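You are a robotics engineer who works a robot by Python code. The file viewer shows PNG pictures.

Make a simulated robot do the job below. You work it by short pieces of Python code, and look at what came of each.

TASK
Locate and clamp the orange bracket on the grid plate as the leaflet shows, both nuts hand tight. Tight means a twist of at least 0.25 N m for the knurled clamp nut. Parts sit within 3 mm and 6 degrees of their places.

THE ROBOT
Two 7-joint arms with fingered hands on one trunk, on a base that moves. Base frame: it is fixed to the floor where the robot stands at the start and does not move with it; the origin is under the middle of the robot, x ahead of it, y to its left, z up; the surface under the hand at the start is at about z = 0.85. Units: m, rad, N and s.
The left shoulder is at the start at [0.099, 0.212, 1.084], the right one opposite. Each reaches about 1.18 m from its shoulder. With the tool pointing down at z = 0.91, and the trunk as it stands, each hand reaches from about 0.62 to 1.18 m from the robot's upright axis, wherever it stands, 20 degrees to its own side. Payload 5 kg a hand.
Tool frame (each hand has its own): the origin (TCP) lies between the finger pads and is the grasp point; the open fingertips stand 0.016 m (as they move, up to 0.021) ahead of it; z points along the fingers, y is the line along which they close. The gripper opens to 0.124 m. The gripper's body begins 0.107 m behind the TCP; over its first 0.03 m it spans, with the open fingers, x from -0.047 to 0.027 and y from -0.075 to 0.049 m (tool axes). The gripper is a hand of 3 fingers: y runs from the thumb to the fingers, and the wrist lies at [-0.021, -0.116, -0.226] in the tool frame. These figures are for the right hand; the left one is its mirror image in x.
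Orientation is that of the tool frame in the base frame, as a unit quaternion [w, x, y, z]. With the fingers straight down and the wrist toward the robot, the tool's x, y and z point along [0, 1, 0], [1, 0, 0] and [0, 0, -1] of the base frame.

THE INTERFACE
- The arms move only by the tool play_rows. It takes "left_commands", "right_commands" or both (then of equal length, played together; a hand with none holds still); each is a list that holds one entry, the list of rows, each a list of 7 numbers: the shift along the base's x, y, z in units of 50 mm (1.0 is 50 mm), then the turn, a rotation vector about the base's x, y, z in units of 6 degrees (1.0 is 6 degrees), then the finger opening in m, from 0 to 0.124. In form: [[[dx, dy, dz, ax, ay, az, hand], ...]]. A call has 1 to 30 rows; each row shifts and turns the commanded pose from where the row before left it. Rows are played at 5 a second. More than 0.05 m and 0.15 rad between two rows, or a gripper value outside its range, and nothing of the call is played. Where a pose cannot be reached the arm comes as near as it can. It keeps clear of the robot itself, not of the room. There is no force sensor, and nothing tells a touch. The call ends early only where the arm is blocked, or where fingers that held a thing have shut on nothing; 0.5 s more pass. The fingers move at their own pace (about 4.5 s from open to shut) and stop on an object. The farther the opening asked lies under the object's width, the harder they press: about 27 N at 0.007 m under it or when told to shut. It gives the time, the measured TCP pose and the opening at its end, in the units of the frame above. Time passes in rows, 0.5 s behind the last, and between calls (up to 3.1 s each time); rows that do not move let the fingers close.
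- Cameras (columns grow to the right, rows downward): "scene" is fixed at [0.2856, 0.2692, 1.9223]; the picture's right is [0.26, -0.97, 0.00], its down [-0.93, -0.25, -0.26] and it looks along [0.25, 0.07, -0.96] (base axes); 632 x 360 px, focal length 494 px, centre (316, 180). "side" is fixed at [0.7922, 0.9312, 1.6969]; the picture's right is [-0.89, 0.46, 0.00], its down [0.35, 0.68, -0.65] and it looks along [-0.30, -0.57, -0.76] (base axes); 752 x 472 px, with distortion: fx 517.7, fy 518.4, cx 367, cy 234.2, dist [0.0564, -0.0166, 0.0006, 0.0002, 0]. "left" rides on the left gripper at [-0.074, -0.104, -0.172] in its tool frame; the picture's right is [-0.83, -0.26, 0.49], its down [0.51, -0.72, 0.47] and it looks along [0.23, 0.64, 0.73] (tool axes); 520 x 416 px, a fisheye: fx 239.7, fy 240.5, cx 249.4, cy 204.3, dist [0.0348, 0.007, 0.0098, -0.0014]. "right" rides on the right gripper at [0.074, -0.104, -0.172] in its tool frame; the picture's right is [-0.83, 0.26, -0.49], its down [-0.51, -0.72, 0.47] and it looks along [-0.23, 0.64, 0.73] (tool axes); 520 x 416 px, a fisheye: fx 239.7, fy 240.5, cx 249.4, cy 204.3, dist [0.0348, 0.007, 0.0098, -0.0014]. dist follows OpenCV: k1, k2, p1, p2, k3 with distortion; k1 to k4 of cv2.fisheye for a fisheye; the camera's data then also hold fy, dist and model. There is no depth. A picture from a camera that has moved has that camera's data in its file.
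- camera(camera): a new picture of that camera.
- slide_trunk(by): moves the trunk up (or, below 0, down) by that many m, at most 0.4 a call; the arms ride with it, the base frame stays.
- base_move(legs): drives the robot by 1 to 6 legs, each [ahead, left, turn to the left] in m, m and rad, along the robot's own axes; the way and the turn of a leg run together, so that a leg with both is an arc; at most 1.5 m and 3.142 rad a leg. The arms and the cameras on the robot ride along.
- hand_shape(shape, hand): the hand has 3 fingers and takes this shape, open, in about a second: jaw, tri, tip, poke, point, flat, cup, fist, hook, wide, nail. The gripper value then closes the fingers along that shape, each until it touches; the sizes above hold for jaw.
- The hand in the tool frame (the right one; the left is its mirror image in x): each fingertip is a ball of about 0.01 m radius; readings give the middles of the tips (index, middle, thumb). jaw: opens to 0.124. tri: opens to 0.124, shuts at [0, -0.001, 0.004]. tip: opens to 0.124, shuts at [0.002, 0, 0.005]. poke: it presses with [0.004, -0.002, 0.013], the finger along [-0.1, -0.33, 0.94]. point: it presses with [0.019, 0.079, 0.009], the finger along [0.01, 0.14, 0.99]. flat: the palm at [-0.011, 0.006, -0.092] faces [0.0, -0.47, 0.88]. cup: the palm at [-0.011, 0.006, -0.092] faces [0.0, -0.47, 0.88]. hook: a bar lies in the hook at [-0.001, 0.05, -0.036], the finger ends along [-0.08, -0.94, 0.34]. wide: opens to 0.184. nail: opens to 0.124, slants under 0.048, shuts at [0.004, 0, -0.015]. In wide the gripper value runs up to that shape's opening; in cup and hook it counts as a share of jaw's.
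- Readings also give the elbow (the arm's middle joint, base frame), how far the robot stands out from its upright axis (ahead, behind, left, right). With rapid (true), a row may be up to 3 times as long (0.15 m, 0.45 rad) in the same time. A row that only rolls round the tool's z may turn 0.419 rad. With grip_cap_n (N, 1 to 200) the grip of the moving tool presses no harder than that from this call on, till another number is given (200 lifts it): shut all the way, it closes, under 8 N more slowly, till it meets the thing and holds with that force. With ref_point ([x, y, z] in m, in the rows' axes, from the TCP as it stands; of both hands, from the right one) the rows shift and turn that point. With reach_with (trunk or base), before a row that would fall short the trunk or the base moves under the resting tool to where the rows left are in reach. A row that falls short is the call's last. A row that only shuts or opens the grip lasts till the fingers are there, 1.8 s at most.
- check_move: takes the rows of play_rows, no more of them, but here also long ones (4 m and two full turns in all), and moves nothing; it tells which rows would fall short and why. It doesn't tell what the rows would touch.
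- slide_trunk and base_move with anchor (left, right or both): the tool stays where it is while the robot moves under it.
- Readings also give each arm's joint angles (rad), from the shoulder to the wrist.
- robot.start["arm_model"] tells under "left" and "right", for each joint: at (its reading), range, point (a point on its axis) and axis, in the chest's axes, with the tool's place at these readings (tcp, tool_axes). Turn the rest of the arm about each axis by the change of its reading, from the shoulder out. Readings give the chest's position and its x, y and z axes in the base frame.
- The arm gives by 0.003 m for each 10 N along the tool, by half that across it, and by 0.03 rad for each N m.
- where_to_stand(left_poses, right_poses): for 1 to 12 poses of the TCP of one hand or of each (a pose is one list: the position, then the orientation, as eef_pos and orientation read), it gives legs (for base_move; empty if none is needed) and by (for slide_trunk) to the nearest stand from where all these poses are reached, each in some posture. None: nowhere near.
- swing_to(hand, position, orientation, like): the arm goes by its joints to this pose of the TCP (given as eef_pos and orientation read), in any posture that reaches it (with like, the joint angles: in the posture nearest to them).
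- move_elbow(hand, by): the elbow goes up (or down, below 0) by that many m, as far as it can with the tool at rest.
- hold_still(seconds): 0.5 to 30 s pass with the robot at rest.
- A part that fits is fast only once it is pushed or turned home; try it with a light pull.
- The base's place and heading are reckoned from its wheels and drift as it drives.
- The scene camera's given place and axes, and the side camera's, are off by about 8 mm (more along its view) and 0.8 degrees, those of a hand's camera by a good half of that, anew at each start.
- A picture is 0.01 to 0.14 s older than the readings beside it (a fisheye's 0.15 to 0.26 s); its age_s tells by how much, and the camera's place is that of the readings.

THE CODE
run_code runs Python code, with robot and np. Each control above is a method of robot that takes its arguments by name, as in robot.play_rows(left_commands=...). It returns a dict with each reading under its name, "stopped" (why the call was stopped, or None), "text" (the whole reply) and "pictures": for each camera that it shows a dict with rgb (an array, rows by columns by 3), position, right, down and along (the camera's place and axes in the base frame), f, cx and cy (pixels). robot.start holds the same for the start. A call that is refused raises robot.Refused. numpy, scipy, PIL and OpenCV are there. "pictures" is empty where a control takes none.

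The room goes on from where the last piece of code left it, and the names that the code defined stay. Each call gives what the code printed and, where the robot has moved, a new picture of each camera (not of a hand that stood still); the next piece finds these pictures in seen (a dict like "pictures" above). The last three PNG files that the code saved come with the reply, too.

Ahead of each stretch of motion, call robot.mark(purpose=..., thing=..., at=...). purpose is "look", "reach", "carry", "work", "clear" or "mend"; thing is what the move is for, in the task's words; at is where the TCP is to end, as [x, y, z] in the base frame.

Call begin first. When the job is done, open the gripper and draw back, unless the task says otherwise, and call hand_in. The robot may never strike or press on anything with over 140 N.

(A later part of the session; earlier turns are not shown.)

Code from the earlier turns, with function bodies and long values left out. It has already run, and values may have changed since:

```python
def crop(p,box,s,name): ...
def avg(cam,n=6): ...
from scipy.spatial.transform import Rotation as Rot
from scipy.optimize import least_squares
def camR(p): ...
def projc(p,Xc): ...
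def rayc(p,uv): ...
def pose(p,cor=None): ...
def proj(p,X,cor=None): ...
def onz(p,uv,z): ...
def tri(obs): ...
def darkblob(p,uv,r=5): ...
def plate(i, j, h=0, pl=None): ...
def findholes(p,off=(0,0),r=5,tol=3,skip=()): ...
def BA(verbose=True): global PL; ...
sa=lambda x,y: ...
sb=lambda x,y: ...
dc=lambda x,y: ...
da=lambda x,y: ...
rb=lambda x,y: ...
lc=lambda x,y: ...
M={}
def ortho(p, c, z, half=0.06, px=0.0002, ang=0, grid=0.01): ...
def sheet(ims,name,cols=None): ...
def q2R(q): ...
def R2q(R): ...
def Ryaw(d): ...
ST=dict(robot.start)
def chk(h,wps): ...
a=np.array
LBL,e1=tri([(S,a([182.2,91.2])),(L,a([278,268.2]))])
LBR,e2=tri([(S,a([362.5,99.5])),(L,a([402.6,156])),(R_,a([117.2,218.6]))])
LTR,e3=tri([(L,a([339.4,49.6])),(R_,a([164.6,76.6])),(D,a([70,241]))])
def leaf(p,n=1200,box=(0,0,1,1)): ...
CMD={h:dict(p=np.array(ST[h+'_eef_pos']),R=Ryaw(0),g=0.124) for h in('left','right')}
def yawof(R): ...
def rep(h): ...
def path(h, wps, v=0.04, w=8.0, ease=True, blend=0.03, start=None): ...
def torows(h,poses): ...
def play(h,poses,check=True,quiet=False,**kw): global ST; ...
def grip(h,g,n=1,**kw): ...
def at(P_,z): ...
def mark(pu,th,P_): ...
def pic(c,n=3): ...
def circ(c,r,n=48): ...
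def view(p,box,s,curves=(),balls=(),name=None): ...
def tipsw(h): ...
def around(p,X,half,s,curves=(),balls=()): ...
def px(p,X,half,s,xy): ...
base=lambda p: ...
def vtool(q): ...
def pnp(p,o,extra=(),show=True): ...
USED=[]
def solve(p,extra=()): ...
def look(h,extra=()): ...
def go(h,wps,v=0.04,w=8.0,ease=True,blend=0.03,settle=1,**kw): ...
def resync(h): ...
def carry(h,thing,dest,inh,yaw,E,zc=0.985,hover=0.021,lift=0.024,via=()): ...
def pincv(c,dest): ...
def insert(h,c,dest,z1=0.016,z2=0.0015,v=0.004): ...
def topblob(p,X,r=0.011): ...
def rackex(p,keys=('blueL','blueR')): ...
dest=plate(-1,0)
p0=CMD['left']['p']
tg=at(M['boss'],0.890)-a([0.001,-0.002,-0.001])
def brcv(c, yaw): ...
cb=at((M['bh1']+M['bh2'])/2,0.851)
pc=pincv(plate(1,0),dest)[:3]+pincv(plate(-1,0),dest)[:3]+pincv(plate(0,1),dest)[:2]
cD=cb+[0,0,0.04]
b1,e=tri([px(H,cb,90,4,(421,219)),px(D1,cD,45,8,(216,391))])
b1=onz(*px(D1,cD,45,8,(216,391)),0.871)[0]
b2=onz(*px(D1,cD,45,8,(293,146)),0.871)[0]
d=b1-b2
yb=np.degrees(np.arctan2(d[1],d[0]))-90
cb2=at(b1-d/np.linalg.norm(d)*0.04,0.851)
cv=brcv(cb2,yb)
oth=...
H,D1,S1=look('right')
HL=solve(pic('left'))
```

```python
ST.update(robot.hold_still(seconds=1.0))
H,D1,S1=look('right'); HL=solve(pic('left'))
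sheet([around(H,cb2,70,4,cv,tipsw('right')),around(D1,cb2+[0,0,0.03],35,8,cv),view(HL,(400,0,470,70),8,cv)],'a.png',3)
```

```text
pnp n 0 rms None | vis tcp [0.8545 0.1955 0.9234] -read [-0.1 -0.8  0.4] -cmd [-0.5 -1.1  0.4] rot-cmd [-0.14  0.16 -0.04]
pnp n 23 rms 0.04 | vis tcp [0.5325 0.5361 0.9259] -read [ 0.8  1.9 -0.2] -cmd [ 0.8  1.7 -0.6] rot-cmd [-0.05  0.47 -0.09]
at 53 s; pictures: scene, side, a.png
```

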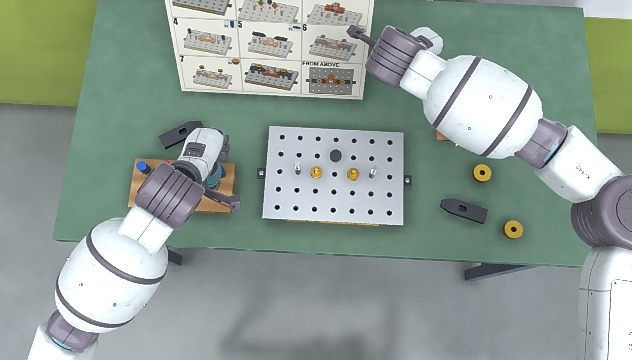

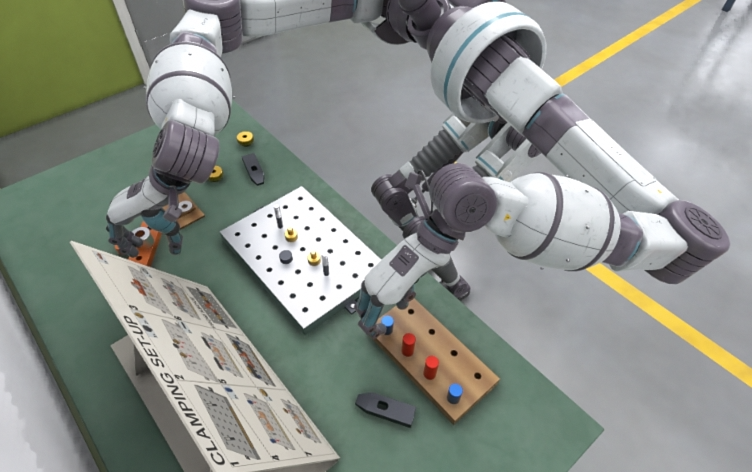

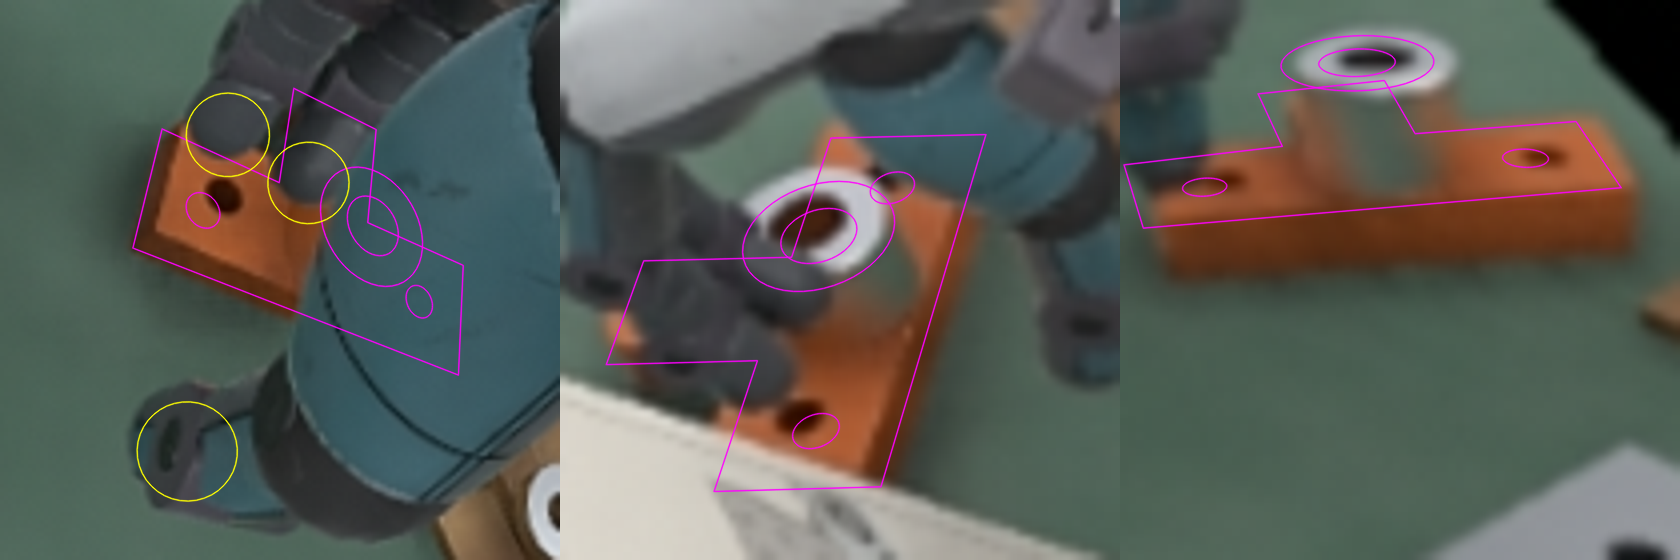

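```python
cD=cb2+[0,0,0.03]; hl=lambda x,y:(HL,a([400+x/8,y/8]))
b1,e=tri([px(H,cb2,70,4,(222,196)),px(D1,cD,35,8,(240,417)),hl(101,182)]); print(b1,e)
bo,e2=tri([px(D1,cD,35,8,(246,222)),hl(255,59)]); print(bo,e2)
b2,e3=tri([px(D1,cD,35,8,(322,176)),hl(421,157)]); print(b2,e3)
assert abs(b1[2]-0.871)<0.003
b1=(onz(*px(D1,cD,35,8,(240,417)),0.871)[0]+onz(*px(H,cb2,70,4,(222,196)),0.871)[0])/2
bo=onz(*px(D1,cD,35,8,(246,222)),0.899)[0]; b2=onz(*px(D1,cD,35,8,(322,176)),0.871)[0]
d=b1-b2; yb=np.degrees(np.arctan2(d[1],d[0]))-90; print(yb,np.linalg.norm(d),bo,(b1+b2)/2)
cb=at(b1-d/np.linalg.norm(d)*0.04,0.851); cv=brcv(cb,yb); print(cb)
tg=at(cb,0.890)-a([-0.0005,-0.001,0.0004])
mark('reach','orange bracket',tg)
go('right',[(at(tg,0.926),yb,0.056),(tg,None,None)],v=0.02,blend=0.008,settle=2)
H,D1,S1=look('right'); HL=solve(pic('left'))
sheet([around(H,cb,70,4,cv,tipsw('right')),around(D1,cb+[0,0,0.03],35,8,cv,tipsw('right')),view(HL,(400,0,470,70),8,cv)],'a.png',3)
```

```text
[0.89519561 0.15971368 0.86964602] [-0.22  0.59 -0.74  0.11  0.18 -0.44]
[0.87577576 0.12464274 0.89771078] [ 0.02  0.13  0.08 -0.1 ]
[0.85801136 0.08907816 0.86934022] [ 0.02  0.17  0.11 -0.12]
-27.521184253478495 0.07948520175510618 [0.87560101 0.12558909 0.899     ] [0.87617645 0.12551215 0.871     ]
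[0.87605752 0.12528387 0.851     ]
right t 54.4 stop None p [0.8768 0.1262 0.8914] err mm [ 0.2 -0.1  1.8] rot err [-0.26 -0.02  0.04] yaw -27.5 open 0.0551 
  tips [[0.012, 0.0372, 0.0046], [-0.0116, 0.0364, 0.0039], [-0.0007, -0.0392, 0.0027]] q [2.297, 0.133, -1.641, 1.349, 1.03, -1.618, 1.684] elbow [0.5739, -0.2401, 1.1291]
pnp n 0 rms None | vis tcp [0.877  0.1244 0.8902] -read [ 0.2 -1.8 -1.2] -cmd [ 0.4 -1.9  0.6] rot-cmd [-0.37 -0.04  0.05]
pnp n 23 rms 0.05 | vis tcp [0.5328 0.5361 0.9257] -read [ 1.3  1.9 -0.6] -cmd [ 1.1  1.7 -0.8] rot-cmd [-0.08  0.46 -0.08]
at 54 s; pictures: scene, right, side, a.png
```

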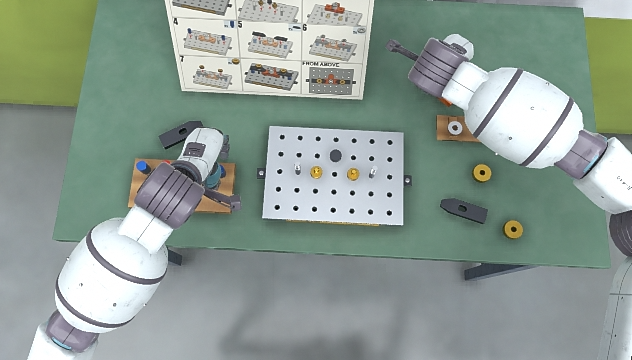

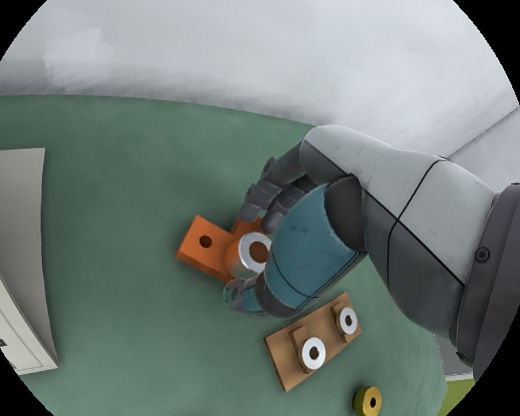

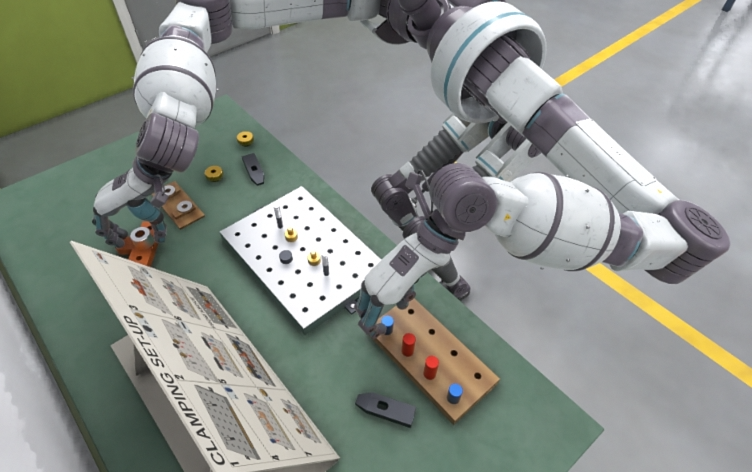

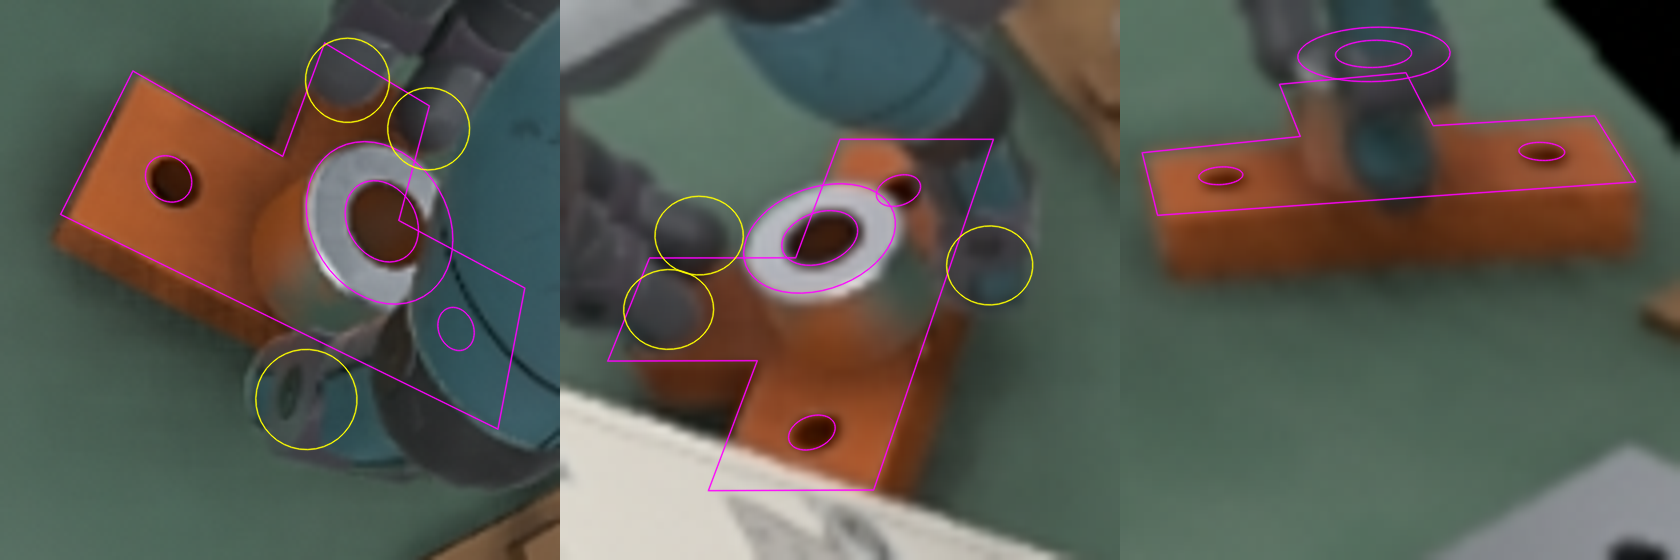

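```python
grip('right',0.0,grip_cap_n=25)
H,D1,S1=look('right'); i0=[around(H,cb,70,4,cv),around(D1,cb+[0,0,0.03],35,8,cv)]
inh=(cb-H['vp'])@H['vR']; print(inh)
assert 0.025<ST['right_opening']<0.04
dest=plate(0,0,0.012)
carry('right','orange bracket',dest,inh,12.5,a([0.002,-0.001,-0.001]),zc=1.005,hover=0.024,lift=0.016)
H,D1,S1=look('right'); HL=solve(pic('left'))
c=H['vp']+H['vR']@inh; print((c-dest)*1000)
cv=brcv(c,12.5)
sheet([around(H,c,70,4,cv),around(D1,c+[0,0,0.02],35,8,cv),around(HL,c+[0,0,0.02],56,5,cv)]+i0,'a.png',3)
```

```text
right t 56.5 stop None p [0.8768 0.1265 0.8909] err mm [0.2 0.2 1.3] rot err [-0.31  0.08  0.04] yaw -27.5 open 0.0274 
  tips [[0.0127, 0.0178, 0.005], [-0.0128, 0.0244, 0.0045], [0.0001, -0.027, 0.0031]] q [2.297, 0.133, -1.641, 1.351, 1.03, -1.618, 1.684] elbow [0.5744, -0.2371, 1.1278]
pnp n 0 rms None | vis tcp [0.877  0.1246 0.8897] -read [ 0.2 -1.9 -1.2] -cmd [ 0.4 -1.6  0.1] rot-cmd [-0.39 -0.02  0.09]
[ 0.00037919 -0.00125306  0.03869748]
right t 60.7 stop None p [0.5981 0.2983 0.9519] err mm [ 1.6  1.2 -0.1] rot err [-0.02  0.16  0.  ] yaw 12.5 open 0.0253 
  tips [[0.0127, 0.0178, 0.005], [-0.0124, 0.0244, 0.0047], [-0.0001, -0.0265, 0.0036]] q [2.37, 0.016, -1.515, 1.847, 1.105, -1.607, 1.602] elbow [0.5709, -0.1855, 1.168]
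pnp n 19 rms 0.06 | vis tcp [0.5984 0.2948 0.9497] -read [ 0.3 -3.5 -2.2] -cmd [ 2.  -2.3 -2.3] rot-cmd [-0.11  0.48 -0.07]
pnp n 16 rms 0.05 | vis tcp [0.5328 0.5361 0.9254] -read [ 1.   1.7 -0.7] -cmd [ 1.1  1.7 -1.1] rot-cmd [-0.14  0.43 -0.1 ]
[-0.3570432  -1.40133591 22.74279364]
at 61 s; pictures: scene, right, side, a.png
```

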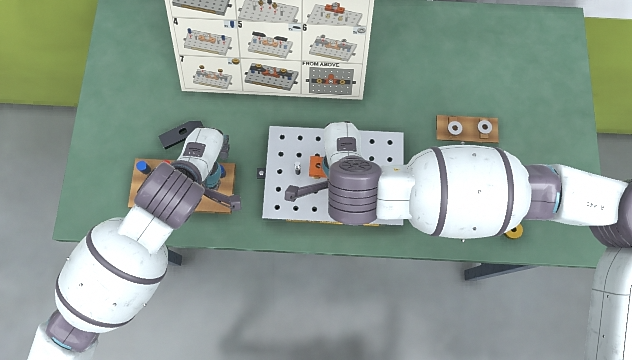

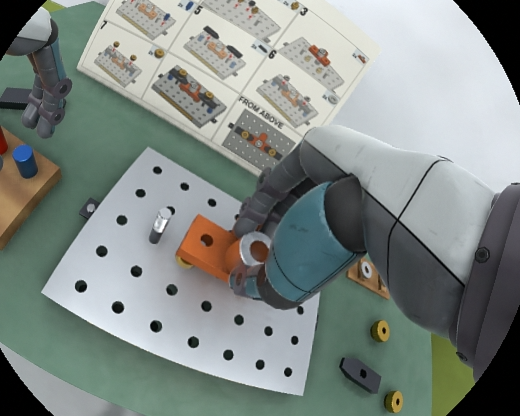

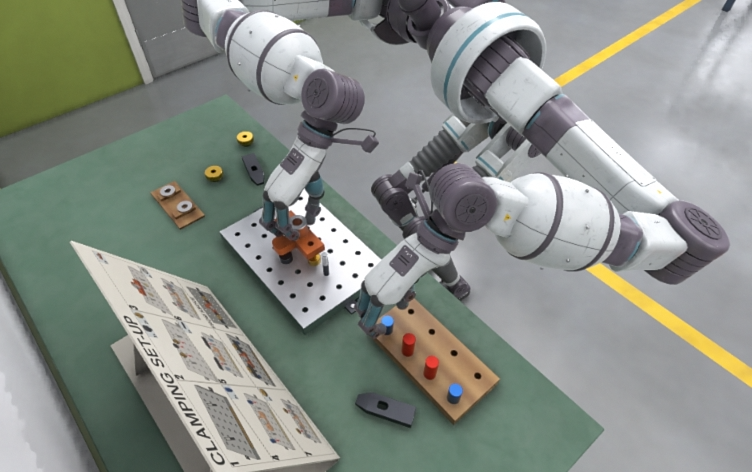

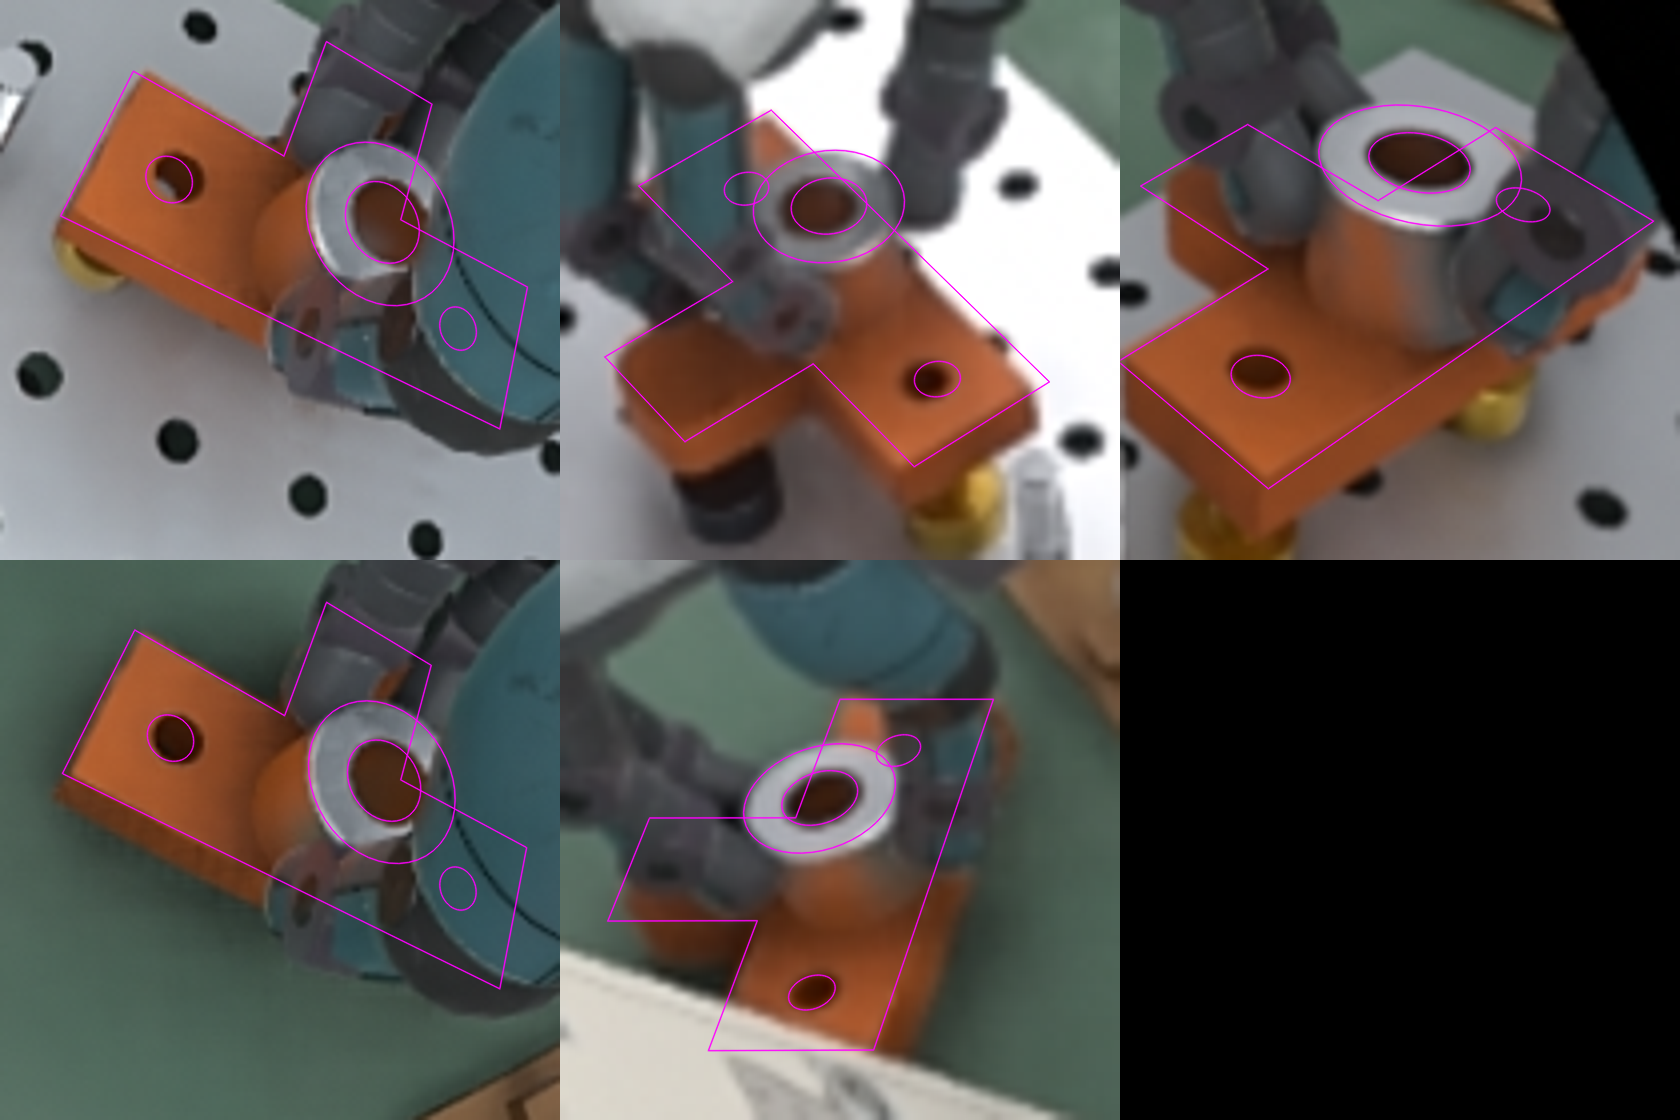

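```python
from scipy.ndimage import map_coordinates, gaussian_filter
cD=c+[0,0,0.02]
ob=[(px(H,c,70,4,(178,178)),'h'),(px(H,c,70,4,(146,70)),'c+'),(px(H,c,70,4,(69,214)),'c-'),(px(H,c,70,4,(387,221)),'b'),
(px(D1,cD,35,8,(371,380)),'h'),(px(D1,cD,35,8,(269,208)),'b'),(px(D1,cD,35,8,(348,460)),'c+'),(px(D1,cD,35,8,(476,386)),'c-'),
(px(HL,cD,56,5,(141,372)),'h'),(px(HL,cD,56,5,(299,160)),'b'),(px(HL,cD,56,5,(148,477)),'c-')]
def res(x):
    Rm=Rot.from_rotvec(x[3:6]).as_matrix()@Rot.from_euler('z',12.5,degrees=True).as_matrix()
    m={'h':[0,.04,.02],'c+':[.02,x[6],.02],'c-':[-.02,x[6],.02],'b':[0,0,x[7]]}
    return np.concatenate([proj(p,x[:3]+Rm@m[k])[0]-uv for (p,uv),k in ob]+[[(x[7]-0.048)*1000]])
s=least_squares(res,np.r_[c,0,0,0,0.057,0.048],x_scale=1e-3); x=s.x
print((x[:3]-dest)*1000,np.degrees(x[3:6]),x[6:],s.fun.round(1))
print(np.sqrt(np.diag(np.linalg.inv(s.jac.T@s.jac)))*0.3)
Rm=Rot.from_rotvec(x[3:6]).as_matrix()@Rot.from_euler('z',12.5,degrees=True).as_matrix()
cv=brcv(x[:3],Rm)+[x[:3]+a([[-.02,-.057,0],[-.02,.057,0],[.02,.057,0],[.02,.017,0]])@Rm.T]
sheet([around(H,c,70,6,cv),around(D1,cD,35,12,cv),around(HL,cD,60,7,cv),around(S1,cD,35,12,cv)],'a.png',2)
```

```text
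[ 0.6208018  -2.46818044 22.8479029 ] [-0.29073996 -0.30073941 -1.04384048] [0.05711412 0.04775159] [-0.6 -0.3 -0.3  0.3  0.4 -0.1  0.   0.2 -0.1 -0.1 -0.5 -0.4 -0.7  0.6
  0.5 -0.5 -0.3 -0.4  0.2 -0.1  0.   0.5 -0.2]
[0.00054199 0.00030948 0.0004642  0.00919857 0.01181238 0.00639844
 0.0002301  0.00025298]
at 61 s; pictures: a.png
```

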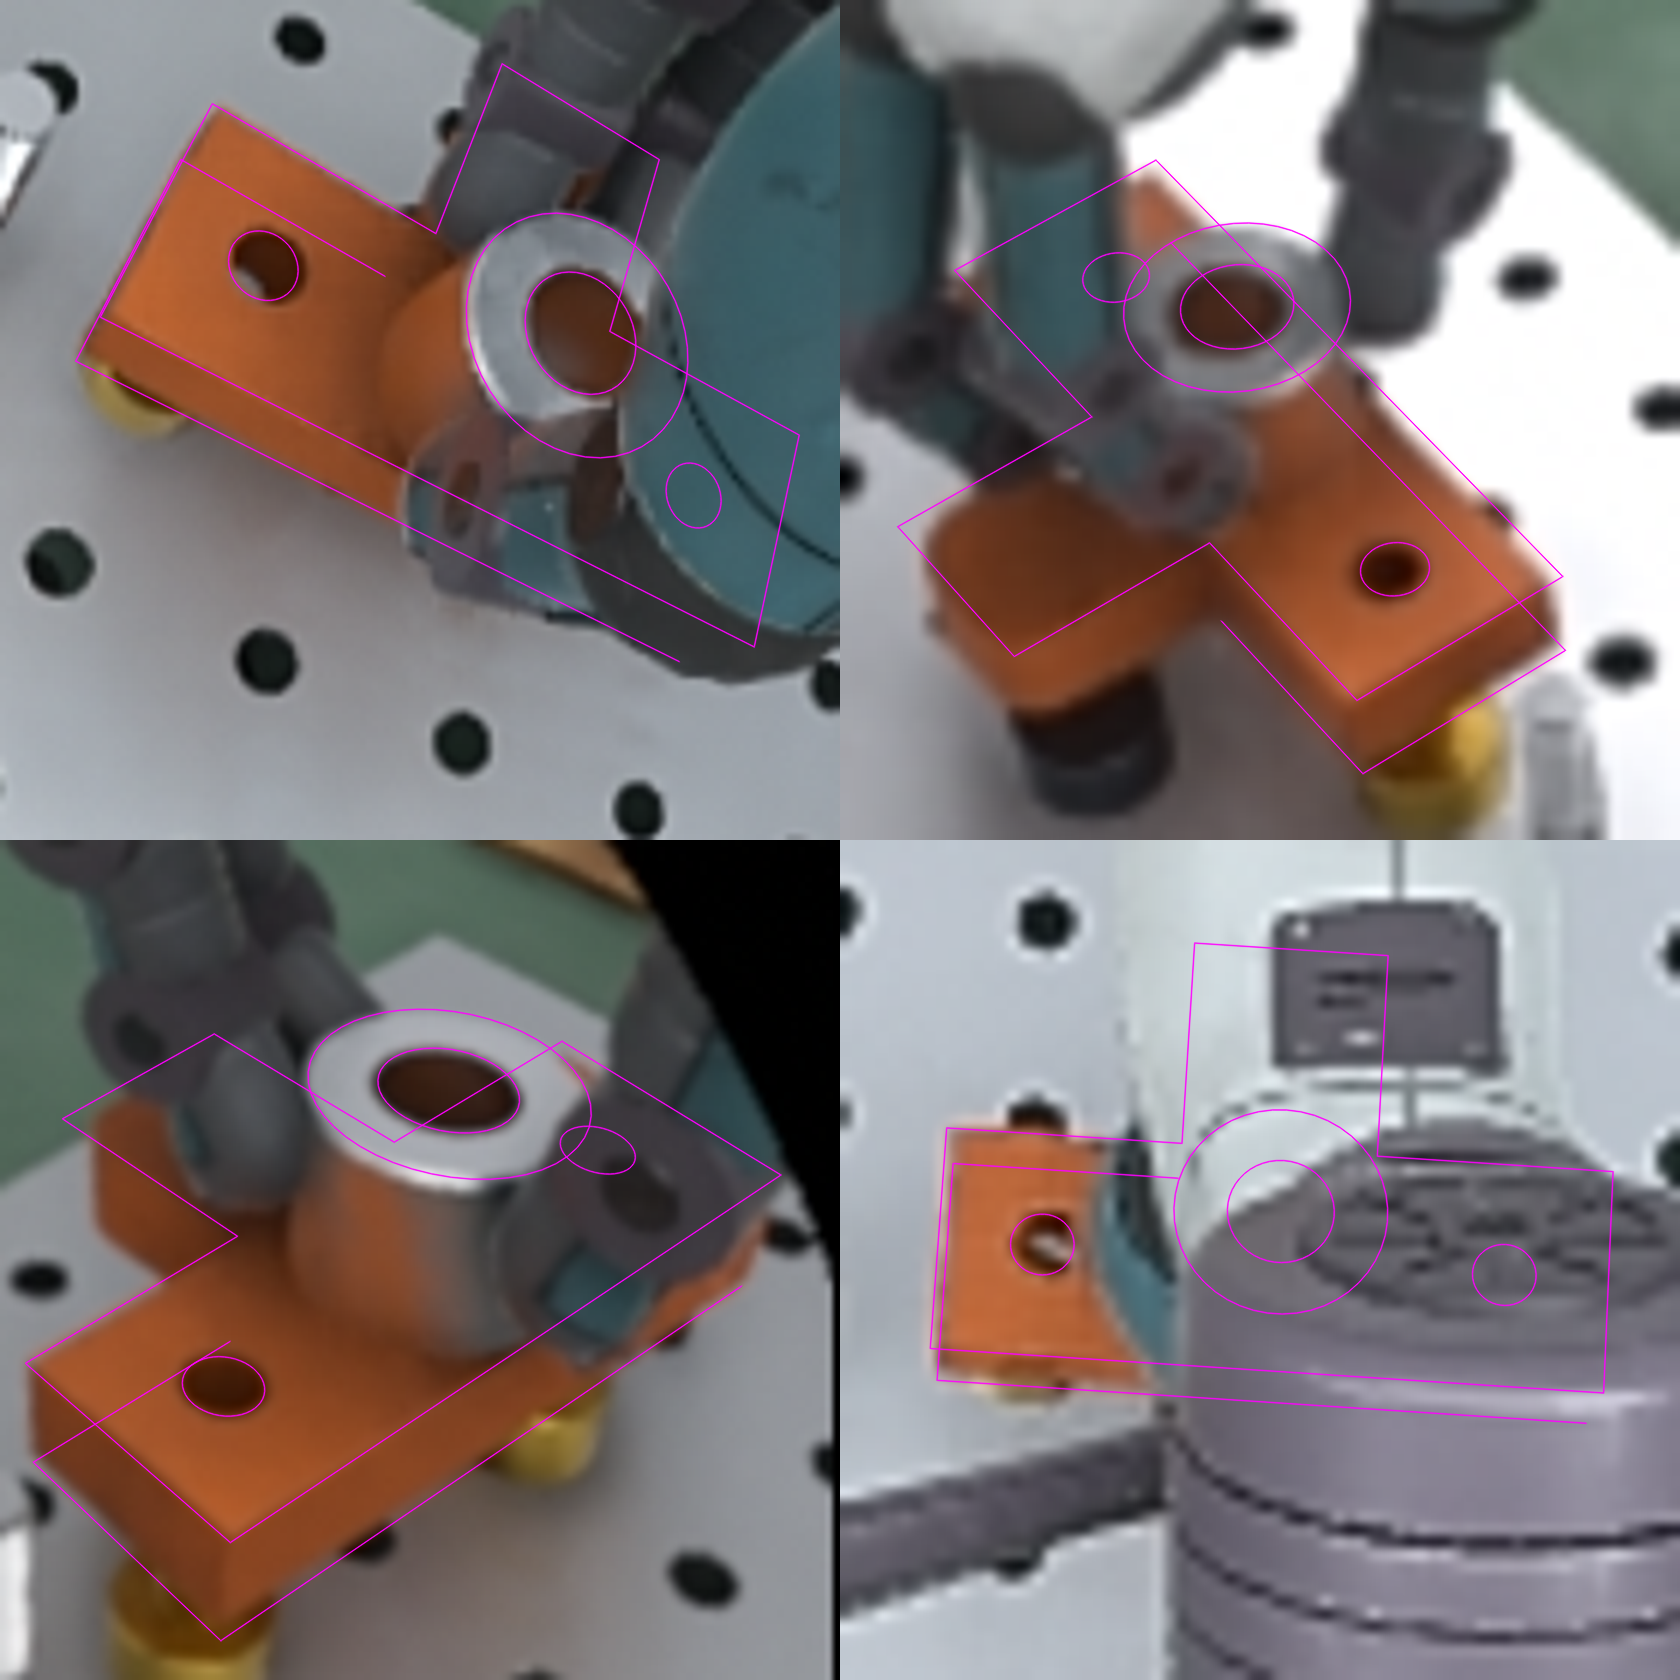

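```python
inh=(x[:3]-H['vp'])@H['vR']; c=x[:3]
p1=CMD['right']['p']+dest-c
ps=path('right',[(p1+[0,0,0.019],13.4,None)],v=0.002,ease=False); ps+=path('right',[(p1+[0,0,0.006],None,None)],v=0.003,ease=False,start=ps[-1])
play('right',ps+ps[-1:])
H,D1,S1=look('right'); HL=solve(pic('left'))
c=H['vp']+H['vR']@inh; print((c-dest)*1000); cD=c+[0,0,0.02]
cv=brcv(c,12.5)
sheet([around(H,c,70,4,cv),around(D1,cD,35,8,cv),around(HL,cD,56,5,cv)],'a.png',3)
```

```text
right t 62.9 stop None p [0.5973 0.2993 0.9337] err mm [ 1.5 -0.3 -1.4] rot err [ 0.16  0.02 -0.08] yaw 13.3 open 0.0245 
  tips [[0.0127, 0.0178, 0.005], [-0.0137, 0.0235, 0.0041], [-0.0011, -0.0258, 0.0026]] q [2.354, 0.016, -1.539, 1.854, 1.08, -1.583, 1.606] elbow [0.5716, -0.1829, 1.158]
pnp n 20 rms 0.06 | vis tcp [0.598  0.2972 0.9337] -read [ 0.7 -2.1 -0. ] -cmd [ 2.1 -2.3 -1.5] rot-cmd [ 0.06  0.17 -0.03]
pnp n 16 rms 0.04 | vis tcp [0.5328 0.5361 0.9261] -read [0.9 1.7 0.2] -cmd [ 1.1  1.7 -0.4] rot-cmd [-0.08  0.46 -0.13]
[0.38201139 0.09267005 6.80191045]
at 63 s; pictures: scene, right, side, a.png
```

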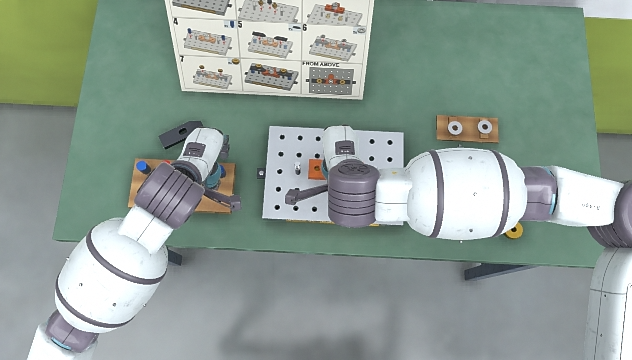

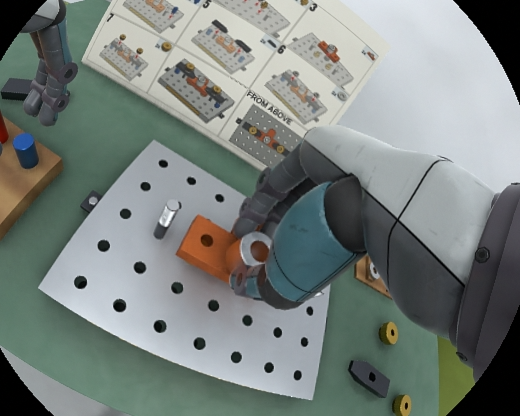

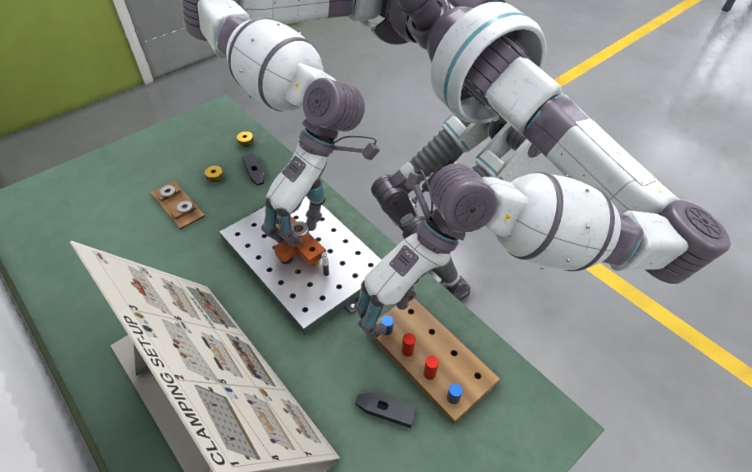

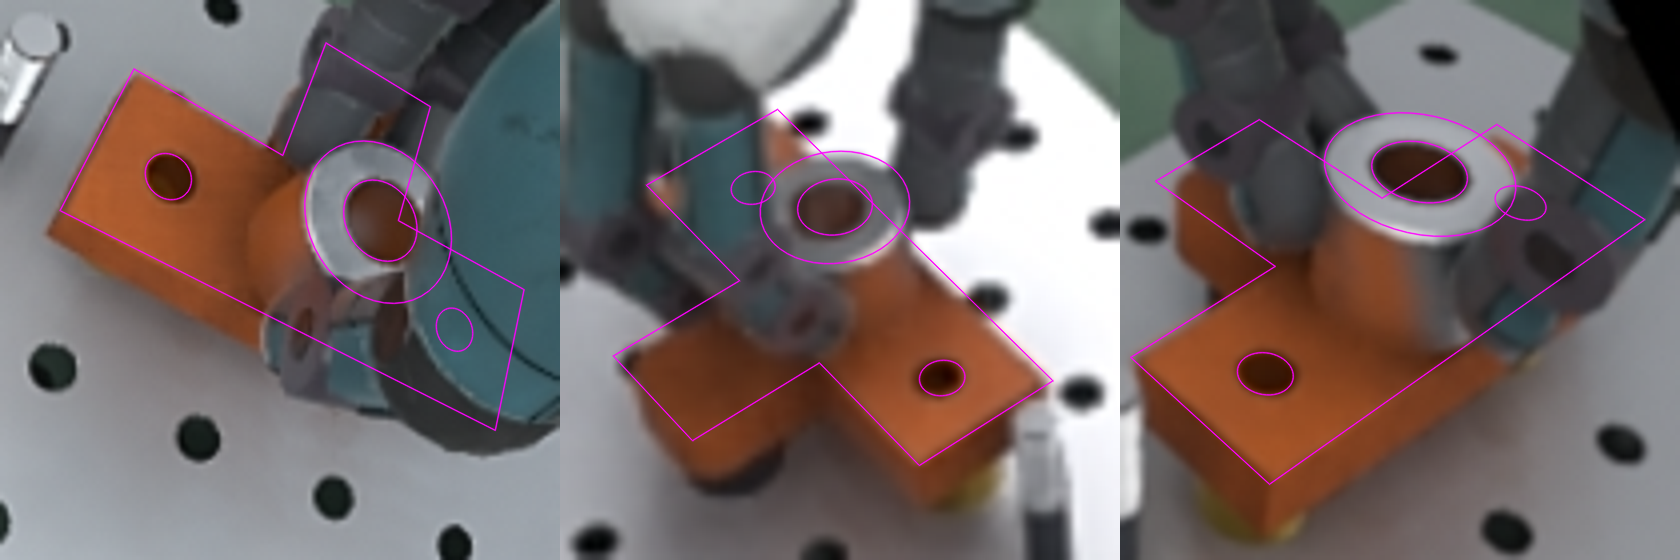

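```python
go('right',[(CMD['right']['p']-[0,0,0.0075],None,None)],v=0.003,ease=False)
H,D1,S1=look('right'); c=H['vp']+H['vR']@inh; print((c-dest)*1000)
assert c[2]-dest[2]<0.002
W=a([0.62,-0.06,1.08]); mark('clear','orange bracket',W)
grip('right',0.052)
p0=CMD['right']['p']
go('right',[(at(p0,1.0),None,None),(W,-4,None)],settle=0)
H,D1,S1=look('right'); HL=solve(pic('left'))
cv=brcv(dest,12.5); cD=dest+[0,0,0.02]
sheet([around(S1,cD,40,7,cv),around(D1,cD,35,8,cv),around(HL,cD,56,5,cv)],'a.png',3)
```

```text
right t 63.8 stop None p [0.5966 0.301  0.9307] err mm [0.8 1.4 3.1] rot err [ 0.18 -0.14 -0.  ] yaw 13.4 open 0.0245 
  tips [[0.0127, 0.0178, 0.005], [-0.0137, 0.0235, 0.0041], [-0.0011, -0.0258, 0.0026]] q [2.347, 0.014, -1.545, 1.857, 1.068, -1.581, 1.611] elbow [0.573, -0.1836, 1.1537]
pnp n 20 rms 0.07 | vis tcp [0.5971 0.2973 0.928 ] -read [ 0.5 -3.7 -2.7] -cmd [ 1.3 -2.3  0.4] rot-cmd [ 0.1   0.11 -0.03]
[-0.40161191  0.16634682  1.14945489]
right t 65.3 stop None p [0.598  0.2991 0.9256] err mm [ 2.2 -0.5 -2. ] rot err [-0.07 -0.09 -0.  ] yaw 13.4 open 0.0524 
  tips [[0.0117, 0.0355, 0.0052], [-0.013, 0.0354, 0.0047], [0.0005, -0.0367, 0.003]] q [2.346, 0.016, -1.546, 1.857, 1.068, -1.581, 1.611] elbow [0.5744, -0.1816, 1.1545]
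right t 68.4 stop None p [ 0.6203 -0.0606  1.0794] err mm [ 0.3 -0.6 -0.6] rot err [-0.16  0.17 -0.05] yaw -4.1 open 0.0524 
  tips [[0.0117, 0.0355, 0.0052], [-0.013, 0.0354, 0.0047], [0.0005, -0.0367, 0.003]] q [2.482, 0.723, -1.328, 2.206, 1.342, -1.77, 1.485] elbow [0.4661, -0.5039, 1.1987]
pnp n 11 rms 0.1 | vis tcp [ 0.6212 -0.0631  1.0768] -read [ 0.9 -2.5 -2.6] -cmd [ 1.2 -3.1 -3.2] rot-cmd [ 0.03  0.19 -0.15]
pnp n 18 rms 0.05 | vis tcp [0.5322 0.5349 0.9261] -read [0.6 1.  0.1] -cmd [ 0.5  0.6 -0.4] rot-cmd [-0.06  0.4  -0.08]
at 68 s; pictures: scene, right, side, a.png
```

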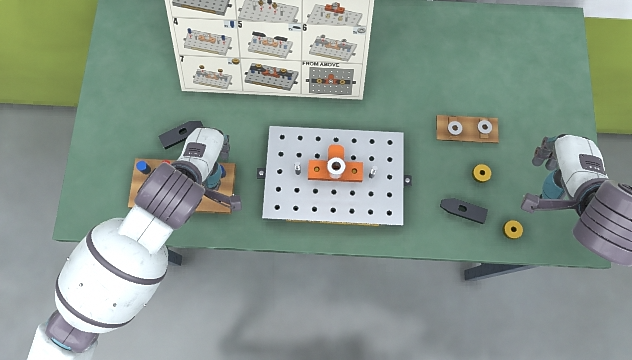

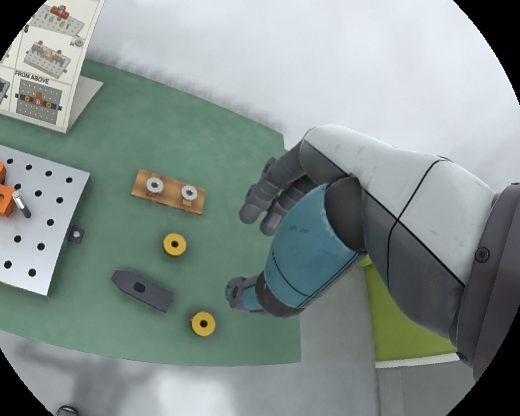

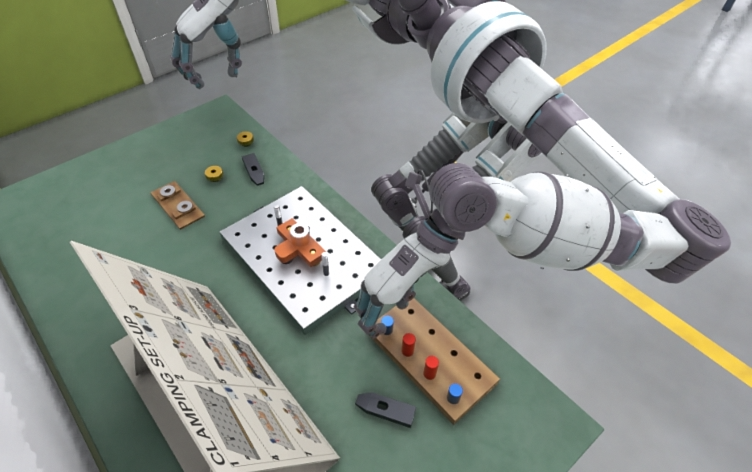

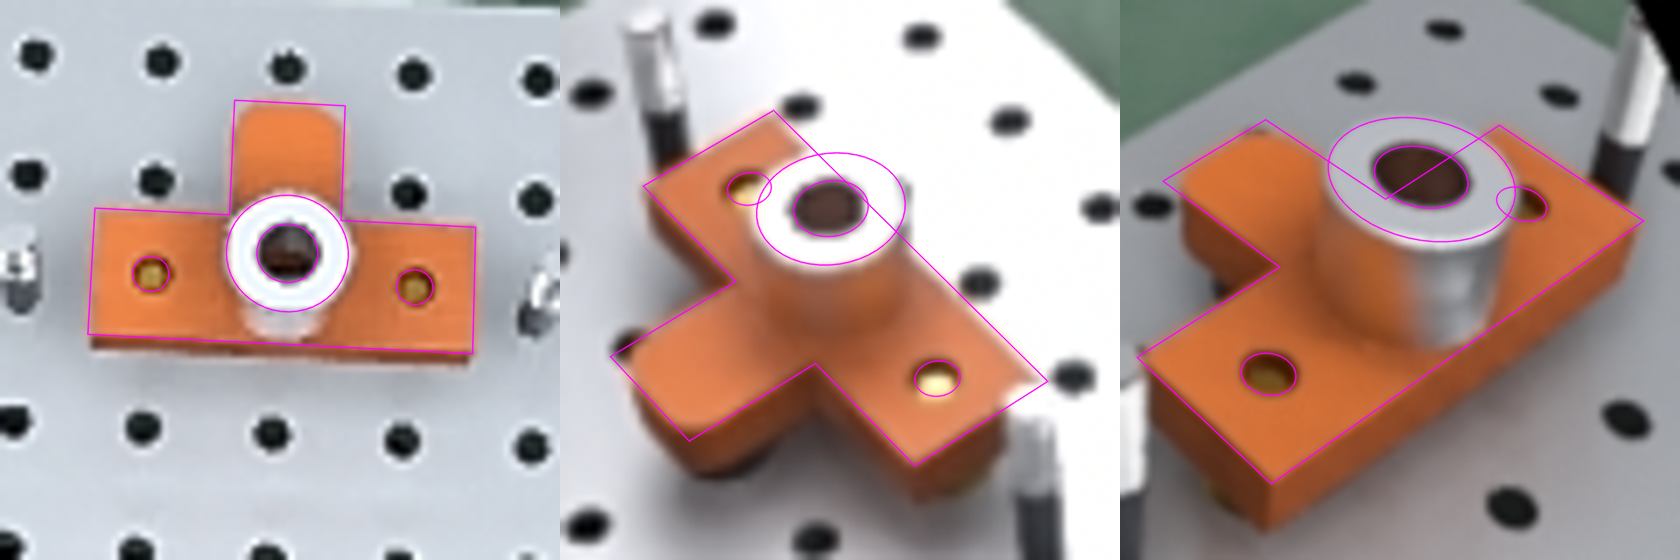

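```python
USED.append((0,0))
H=HL; print(onz(H,topblob(H,M['blueR']),0.903),onz(D1,topblob(D1,M['blueR']),0.903),M['blueR'])
assert np.linalg.norm(onz(H,topblob(H,M['blueR']),0.903)-M['blueR'])<0.002
def heelcv(c,dest): return [circ(c,0.011),circ(c+[0,0,0.032],0.011),circ(c-[0,0,0.014],0.005),circ(dest,0.006)]
obj=at(M['blueR'],0.895); want=obj-Ryaw(12.5)@a([0.0006,0.0005,0]); tg=CMD['left']['p']+want-H['vp']
mark('reach','blue heel pin',tg)
go('left',[(tg,None,0.034)],v=0.012,settle=0)
grip('left',0.0,grip_cap_n=10)
H,D1,S1=look('left'); ob=at(obj,0.8712)
inh=(ob-H['vp'])@H['vR']; print(inh); i0=[around(H,ob+[0,0,0.015],35,8,heelcv(ob,ob)[:2]),around(D1,ob+[0,0,0.015],23,12,heelcv(ob,ob)[:2])]
assert 0.008<ST['left_opening']<0.024
dest=plate(3,0)
carry('left','blue heel pin',dest,inh,8,a([0.0032,0.0005,-0.001]),zc=0.998)
H,D1,S1=look('left')
c=H['vp']+H['vR']@inh; print((c-dest)*1000); cD=c+[0,0,0.015]
cv=heelcv(c,dest); R1=solve(pic('right'))
sheet([around(H,cD,35,8,cv),around(D1,cD,23,12,cv),around(R1,cD,23,12,cv)]+i0+[around(R1,cD,23,12)],'a.png',3)
```

```text
[[0.53344606 0.53481182 0.903     ]] [[0.53400341 0.53531837 0.903     ]] [0.53373084 0.53537744 0.903     ]
left t 69.7 stop None p [0.5343 0.5365 0.893 ] err mm [ 1.4  2.4 -2.4] rot err [ 0.07  0.09 -0.16] yaw 12.3 open 0.0352 
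  tips [[-0.0122, 0.0258, 0.0053], [0.0116, 0.0269, 0.0053], [0.0004, -0.028, 0.0032]] q [-0.134, 1.23, 1.021, 2.278, 1.145, -1.375, 0.62] elbow [0.0227, 0.6728, 0.9798]
left t 71.6 stop None p [0.5341 0.5364 0.8933] err mm [ 1.2  2.3 -2.1] rot err [0.07 0.09 0.  ] yaw 12.5 open 0.0127 
  tips [[-0.0121, 0.0139, 0.005], [0.0114, 0.0141, 0.0049], [-0.0008, -0.021, 0.0028]] q [-0.134, 1.229, 1.021, 2.278, 1.145, -1.375, 0.62] elbow [0.0227, 0.6728, 0.9798]
pnp n 14 rms 0.05 | vis tcp [0.5357 0.5367 0.8934] -read [1.6 0.3 0.1] -cmd [ 2.9  2.6 -2. ] rot-cmd [-0.03  0.47 -0.1 ]
[-0.00090714 -0.00206206  0.02221658]
left t 76.1 stop None p [0.6241 0.1812 0.9174] err mm [ 2.3  1.5 -3.1] rot err [0.13 0.5  0.28] yaw 8.3 open 0.0145 
  tips [[-0.0118, 0.0123, 0.0038], [0.0129, 0.0143, 0.005], [-0.0016, -0.0184, 0.0031]] q [-0.325, 2.173, 1.042, 2.372, 1.145, -1.299, 1.599] elbow [0.3488, 0.5878, 1.2382]
pnp n 15 rms 0.05 | vis tcp [0.6275 0.1826 0.9178] -read [3.4 1.4 0.4] -cmd [ 5.6  2.9 -2.7] rot-cmd [0.17 0.9  0.21]
[ 2.07411669  2.46335808 19.3450374 ]
pnp n 4 rms 0.18 | vis tcp [ 0.621  -0.0619  1.0745] -read [ 0.8 -1.5 -5.2] -cmd [ 1.  -1.9 -5.5] rot-cmd [-0.11  0.82 -0.76]
at 76 s; pictures: scene, left, side, a.png
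```

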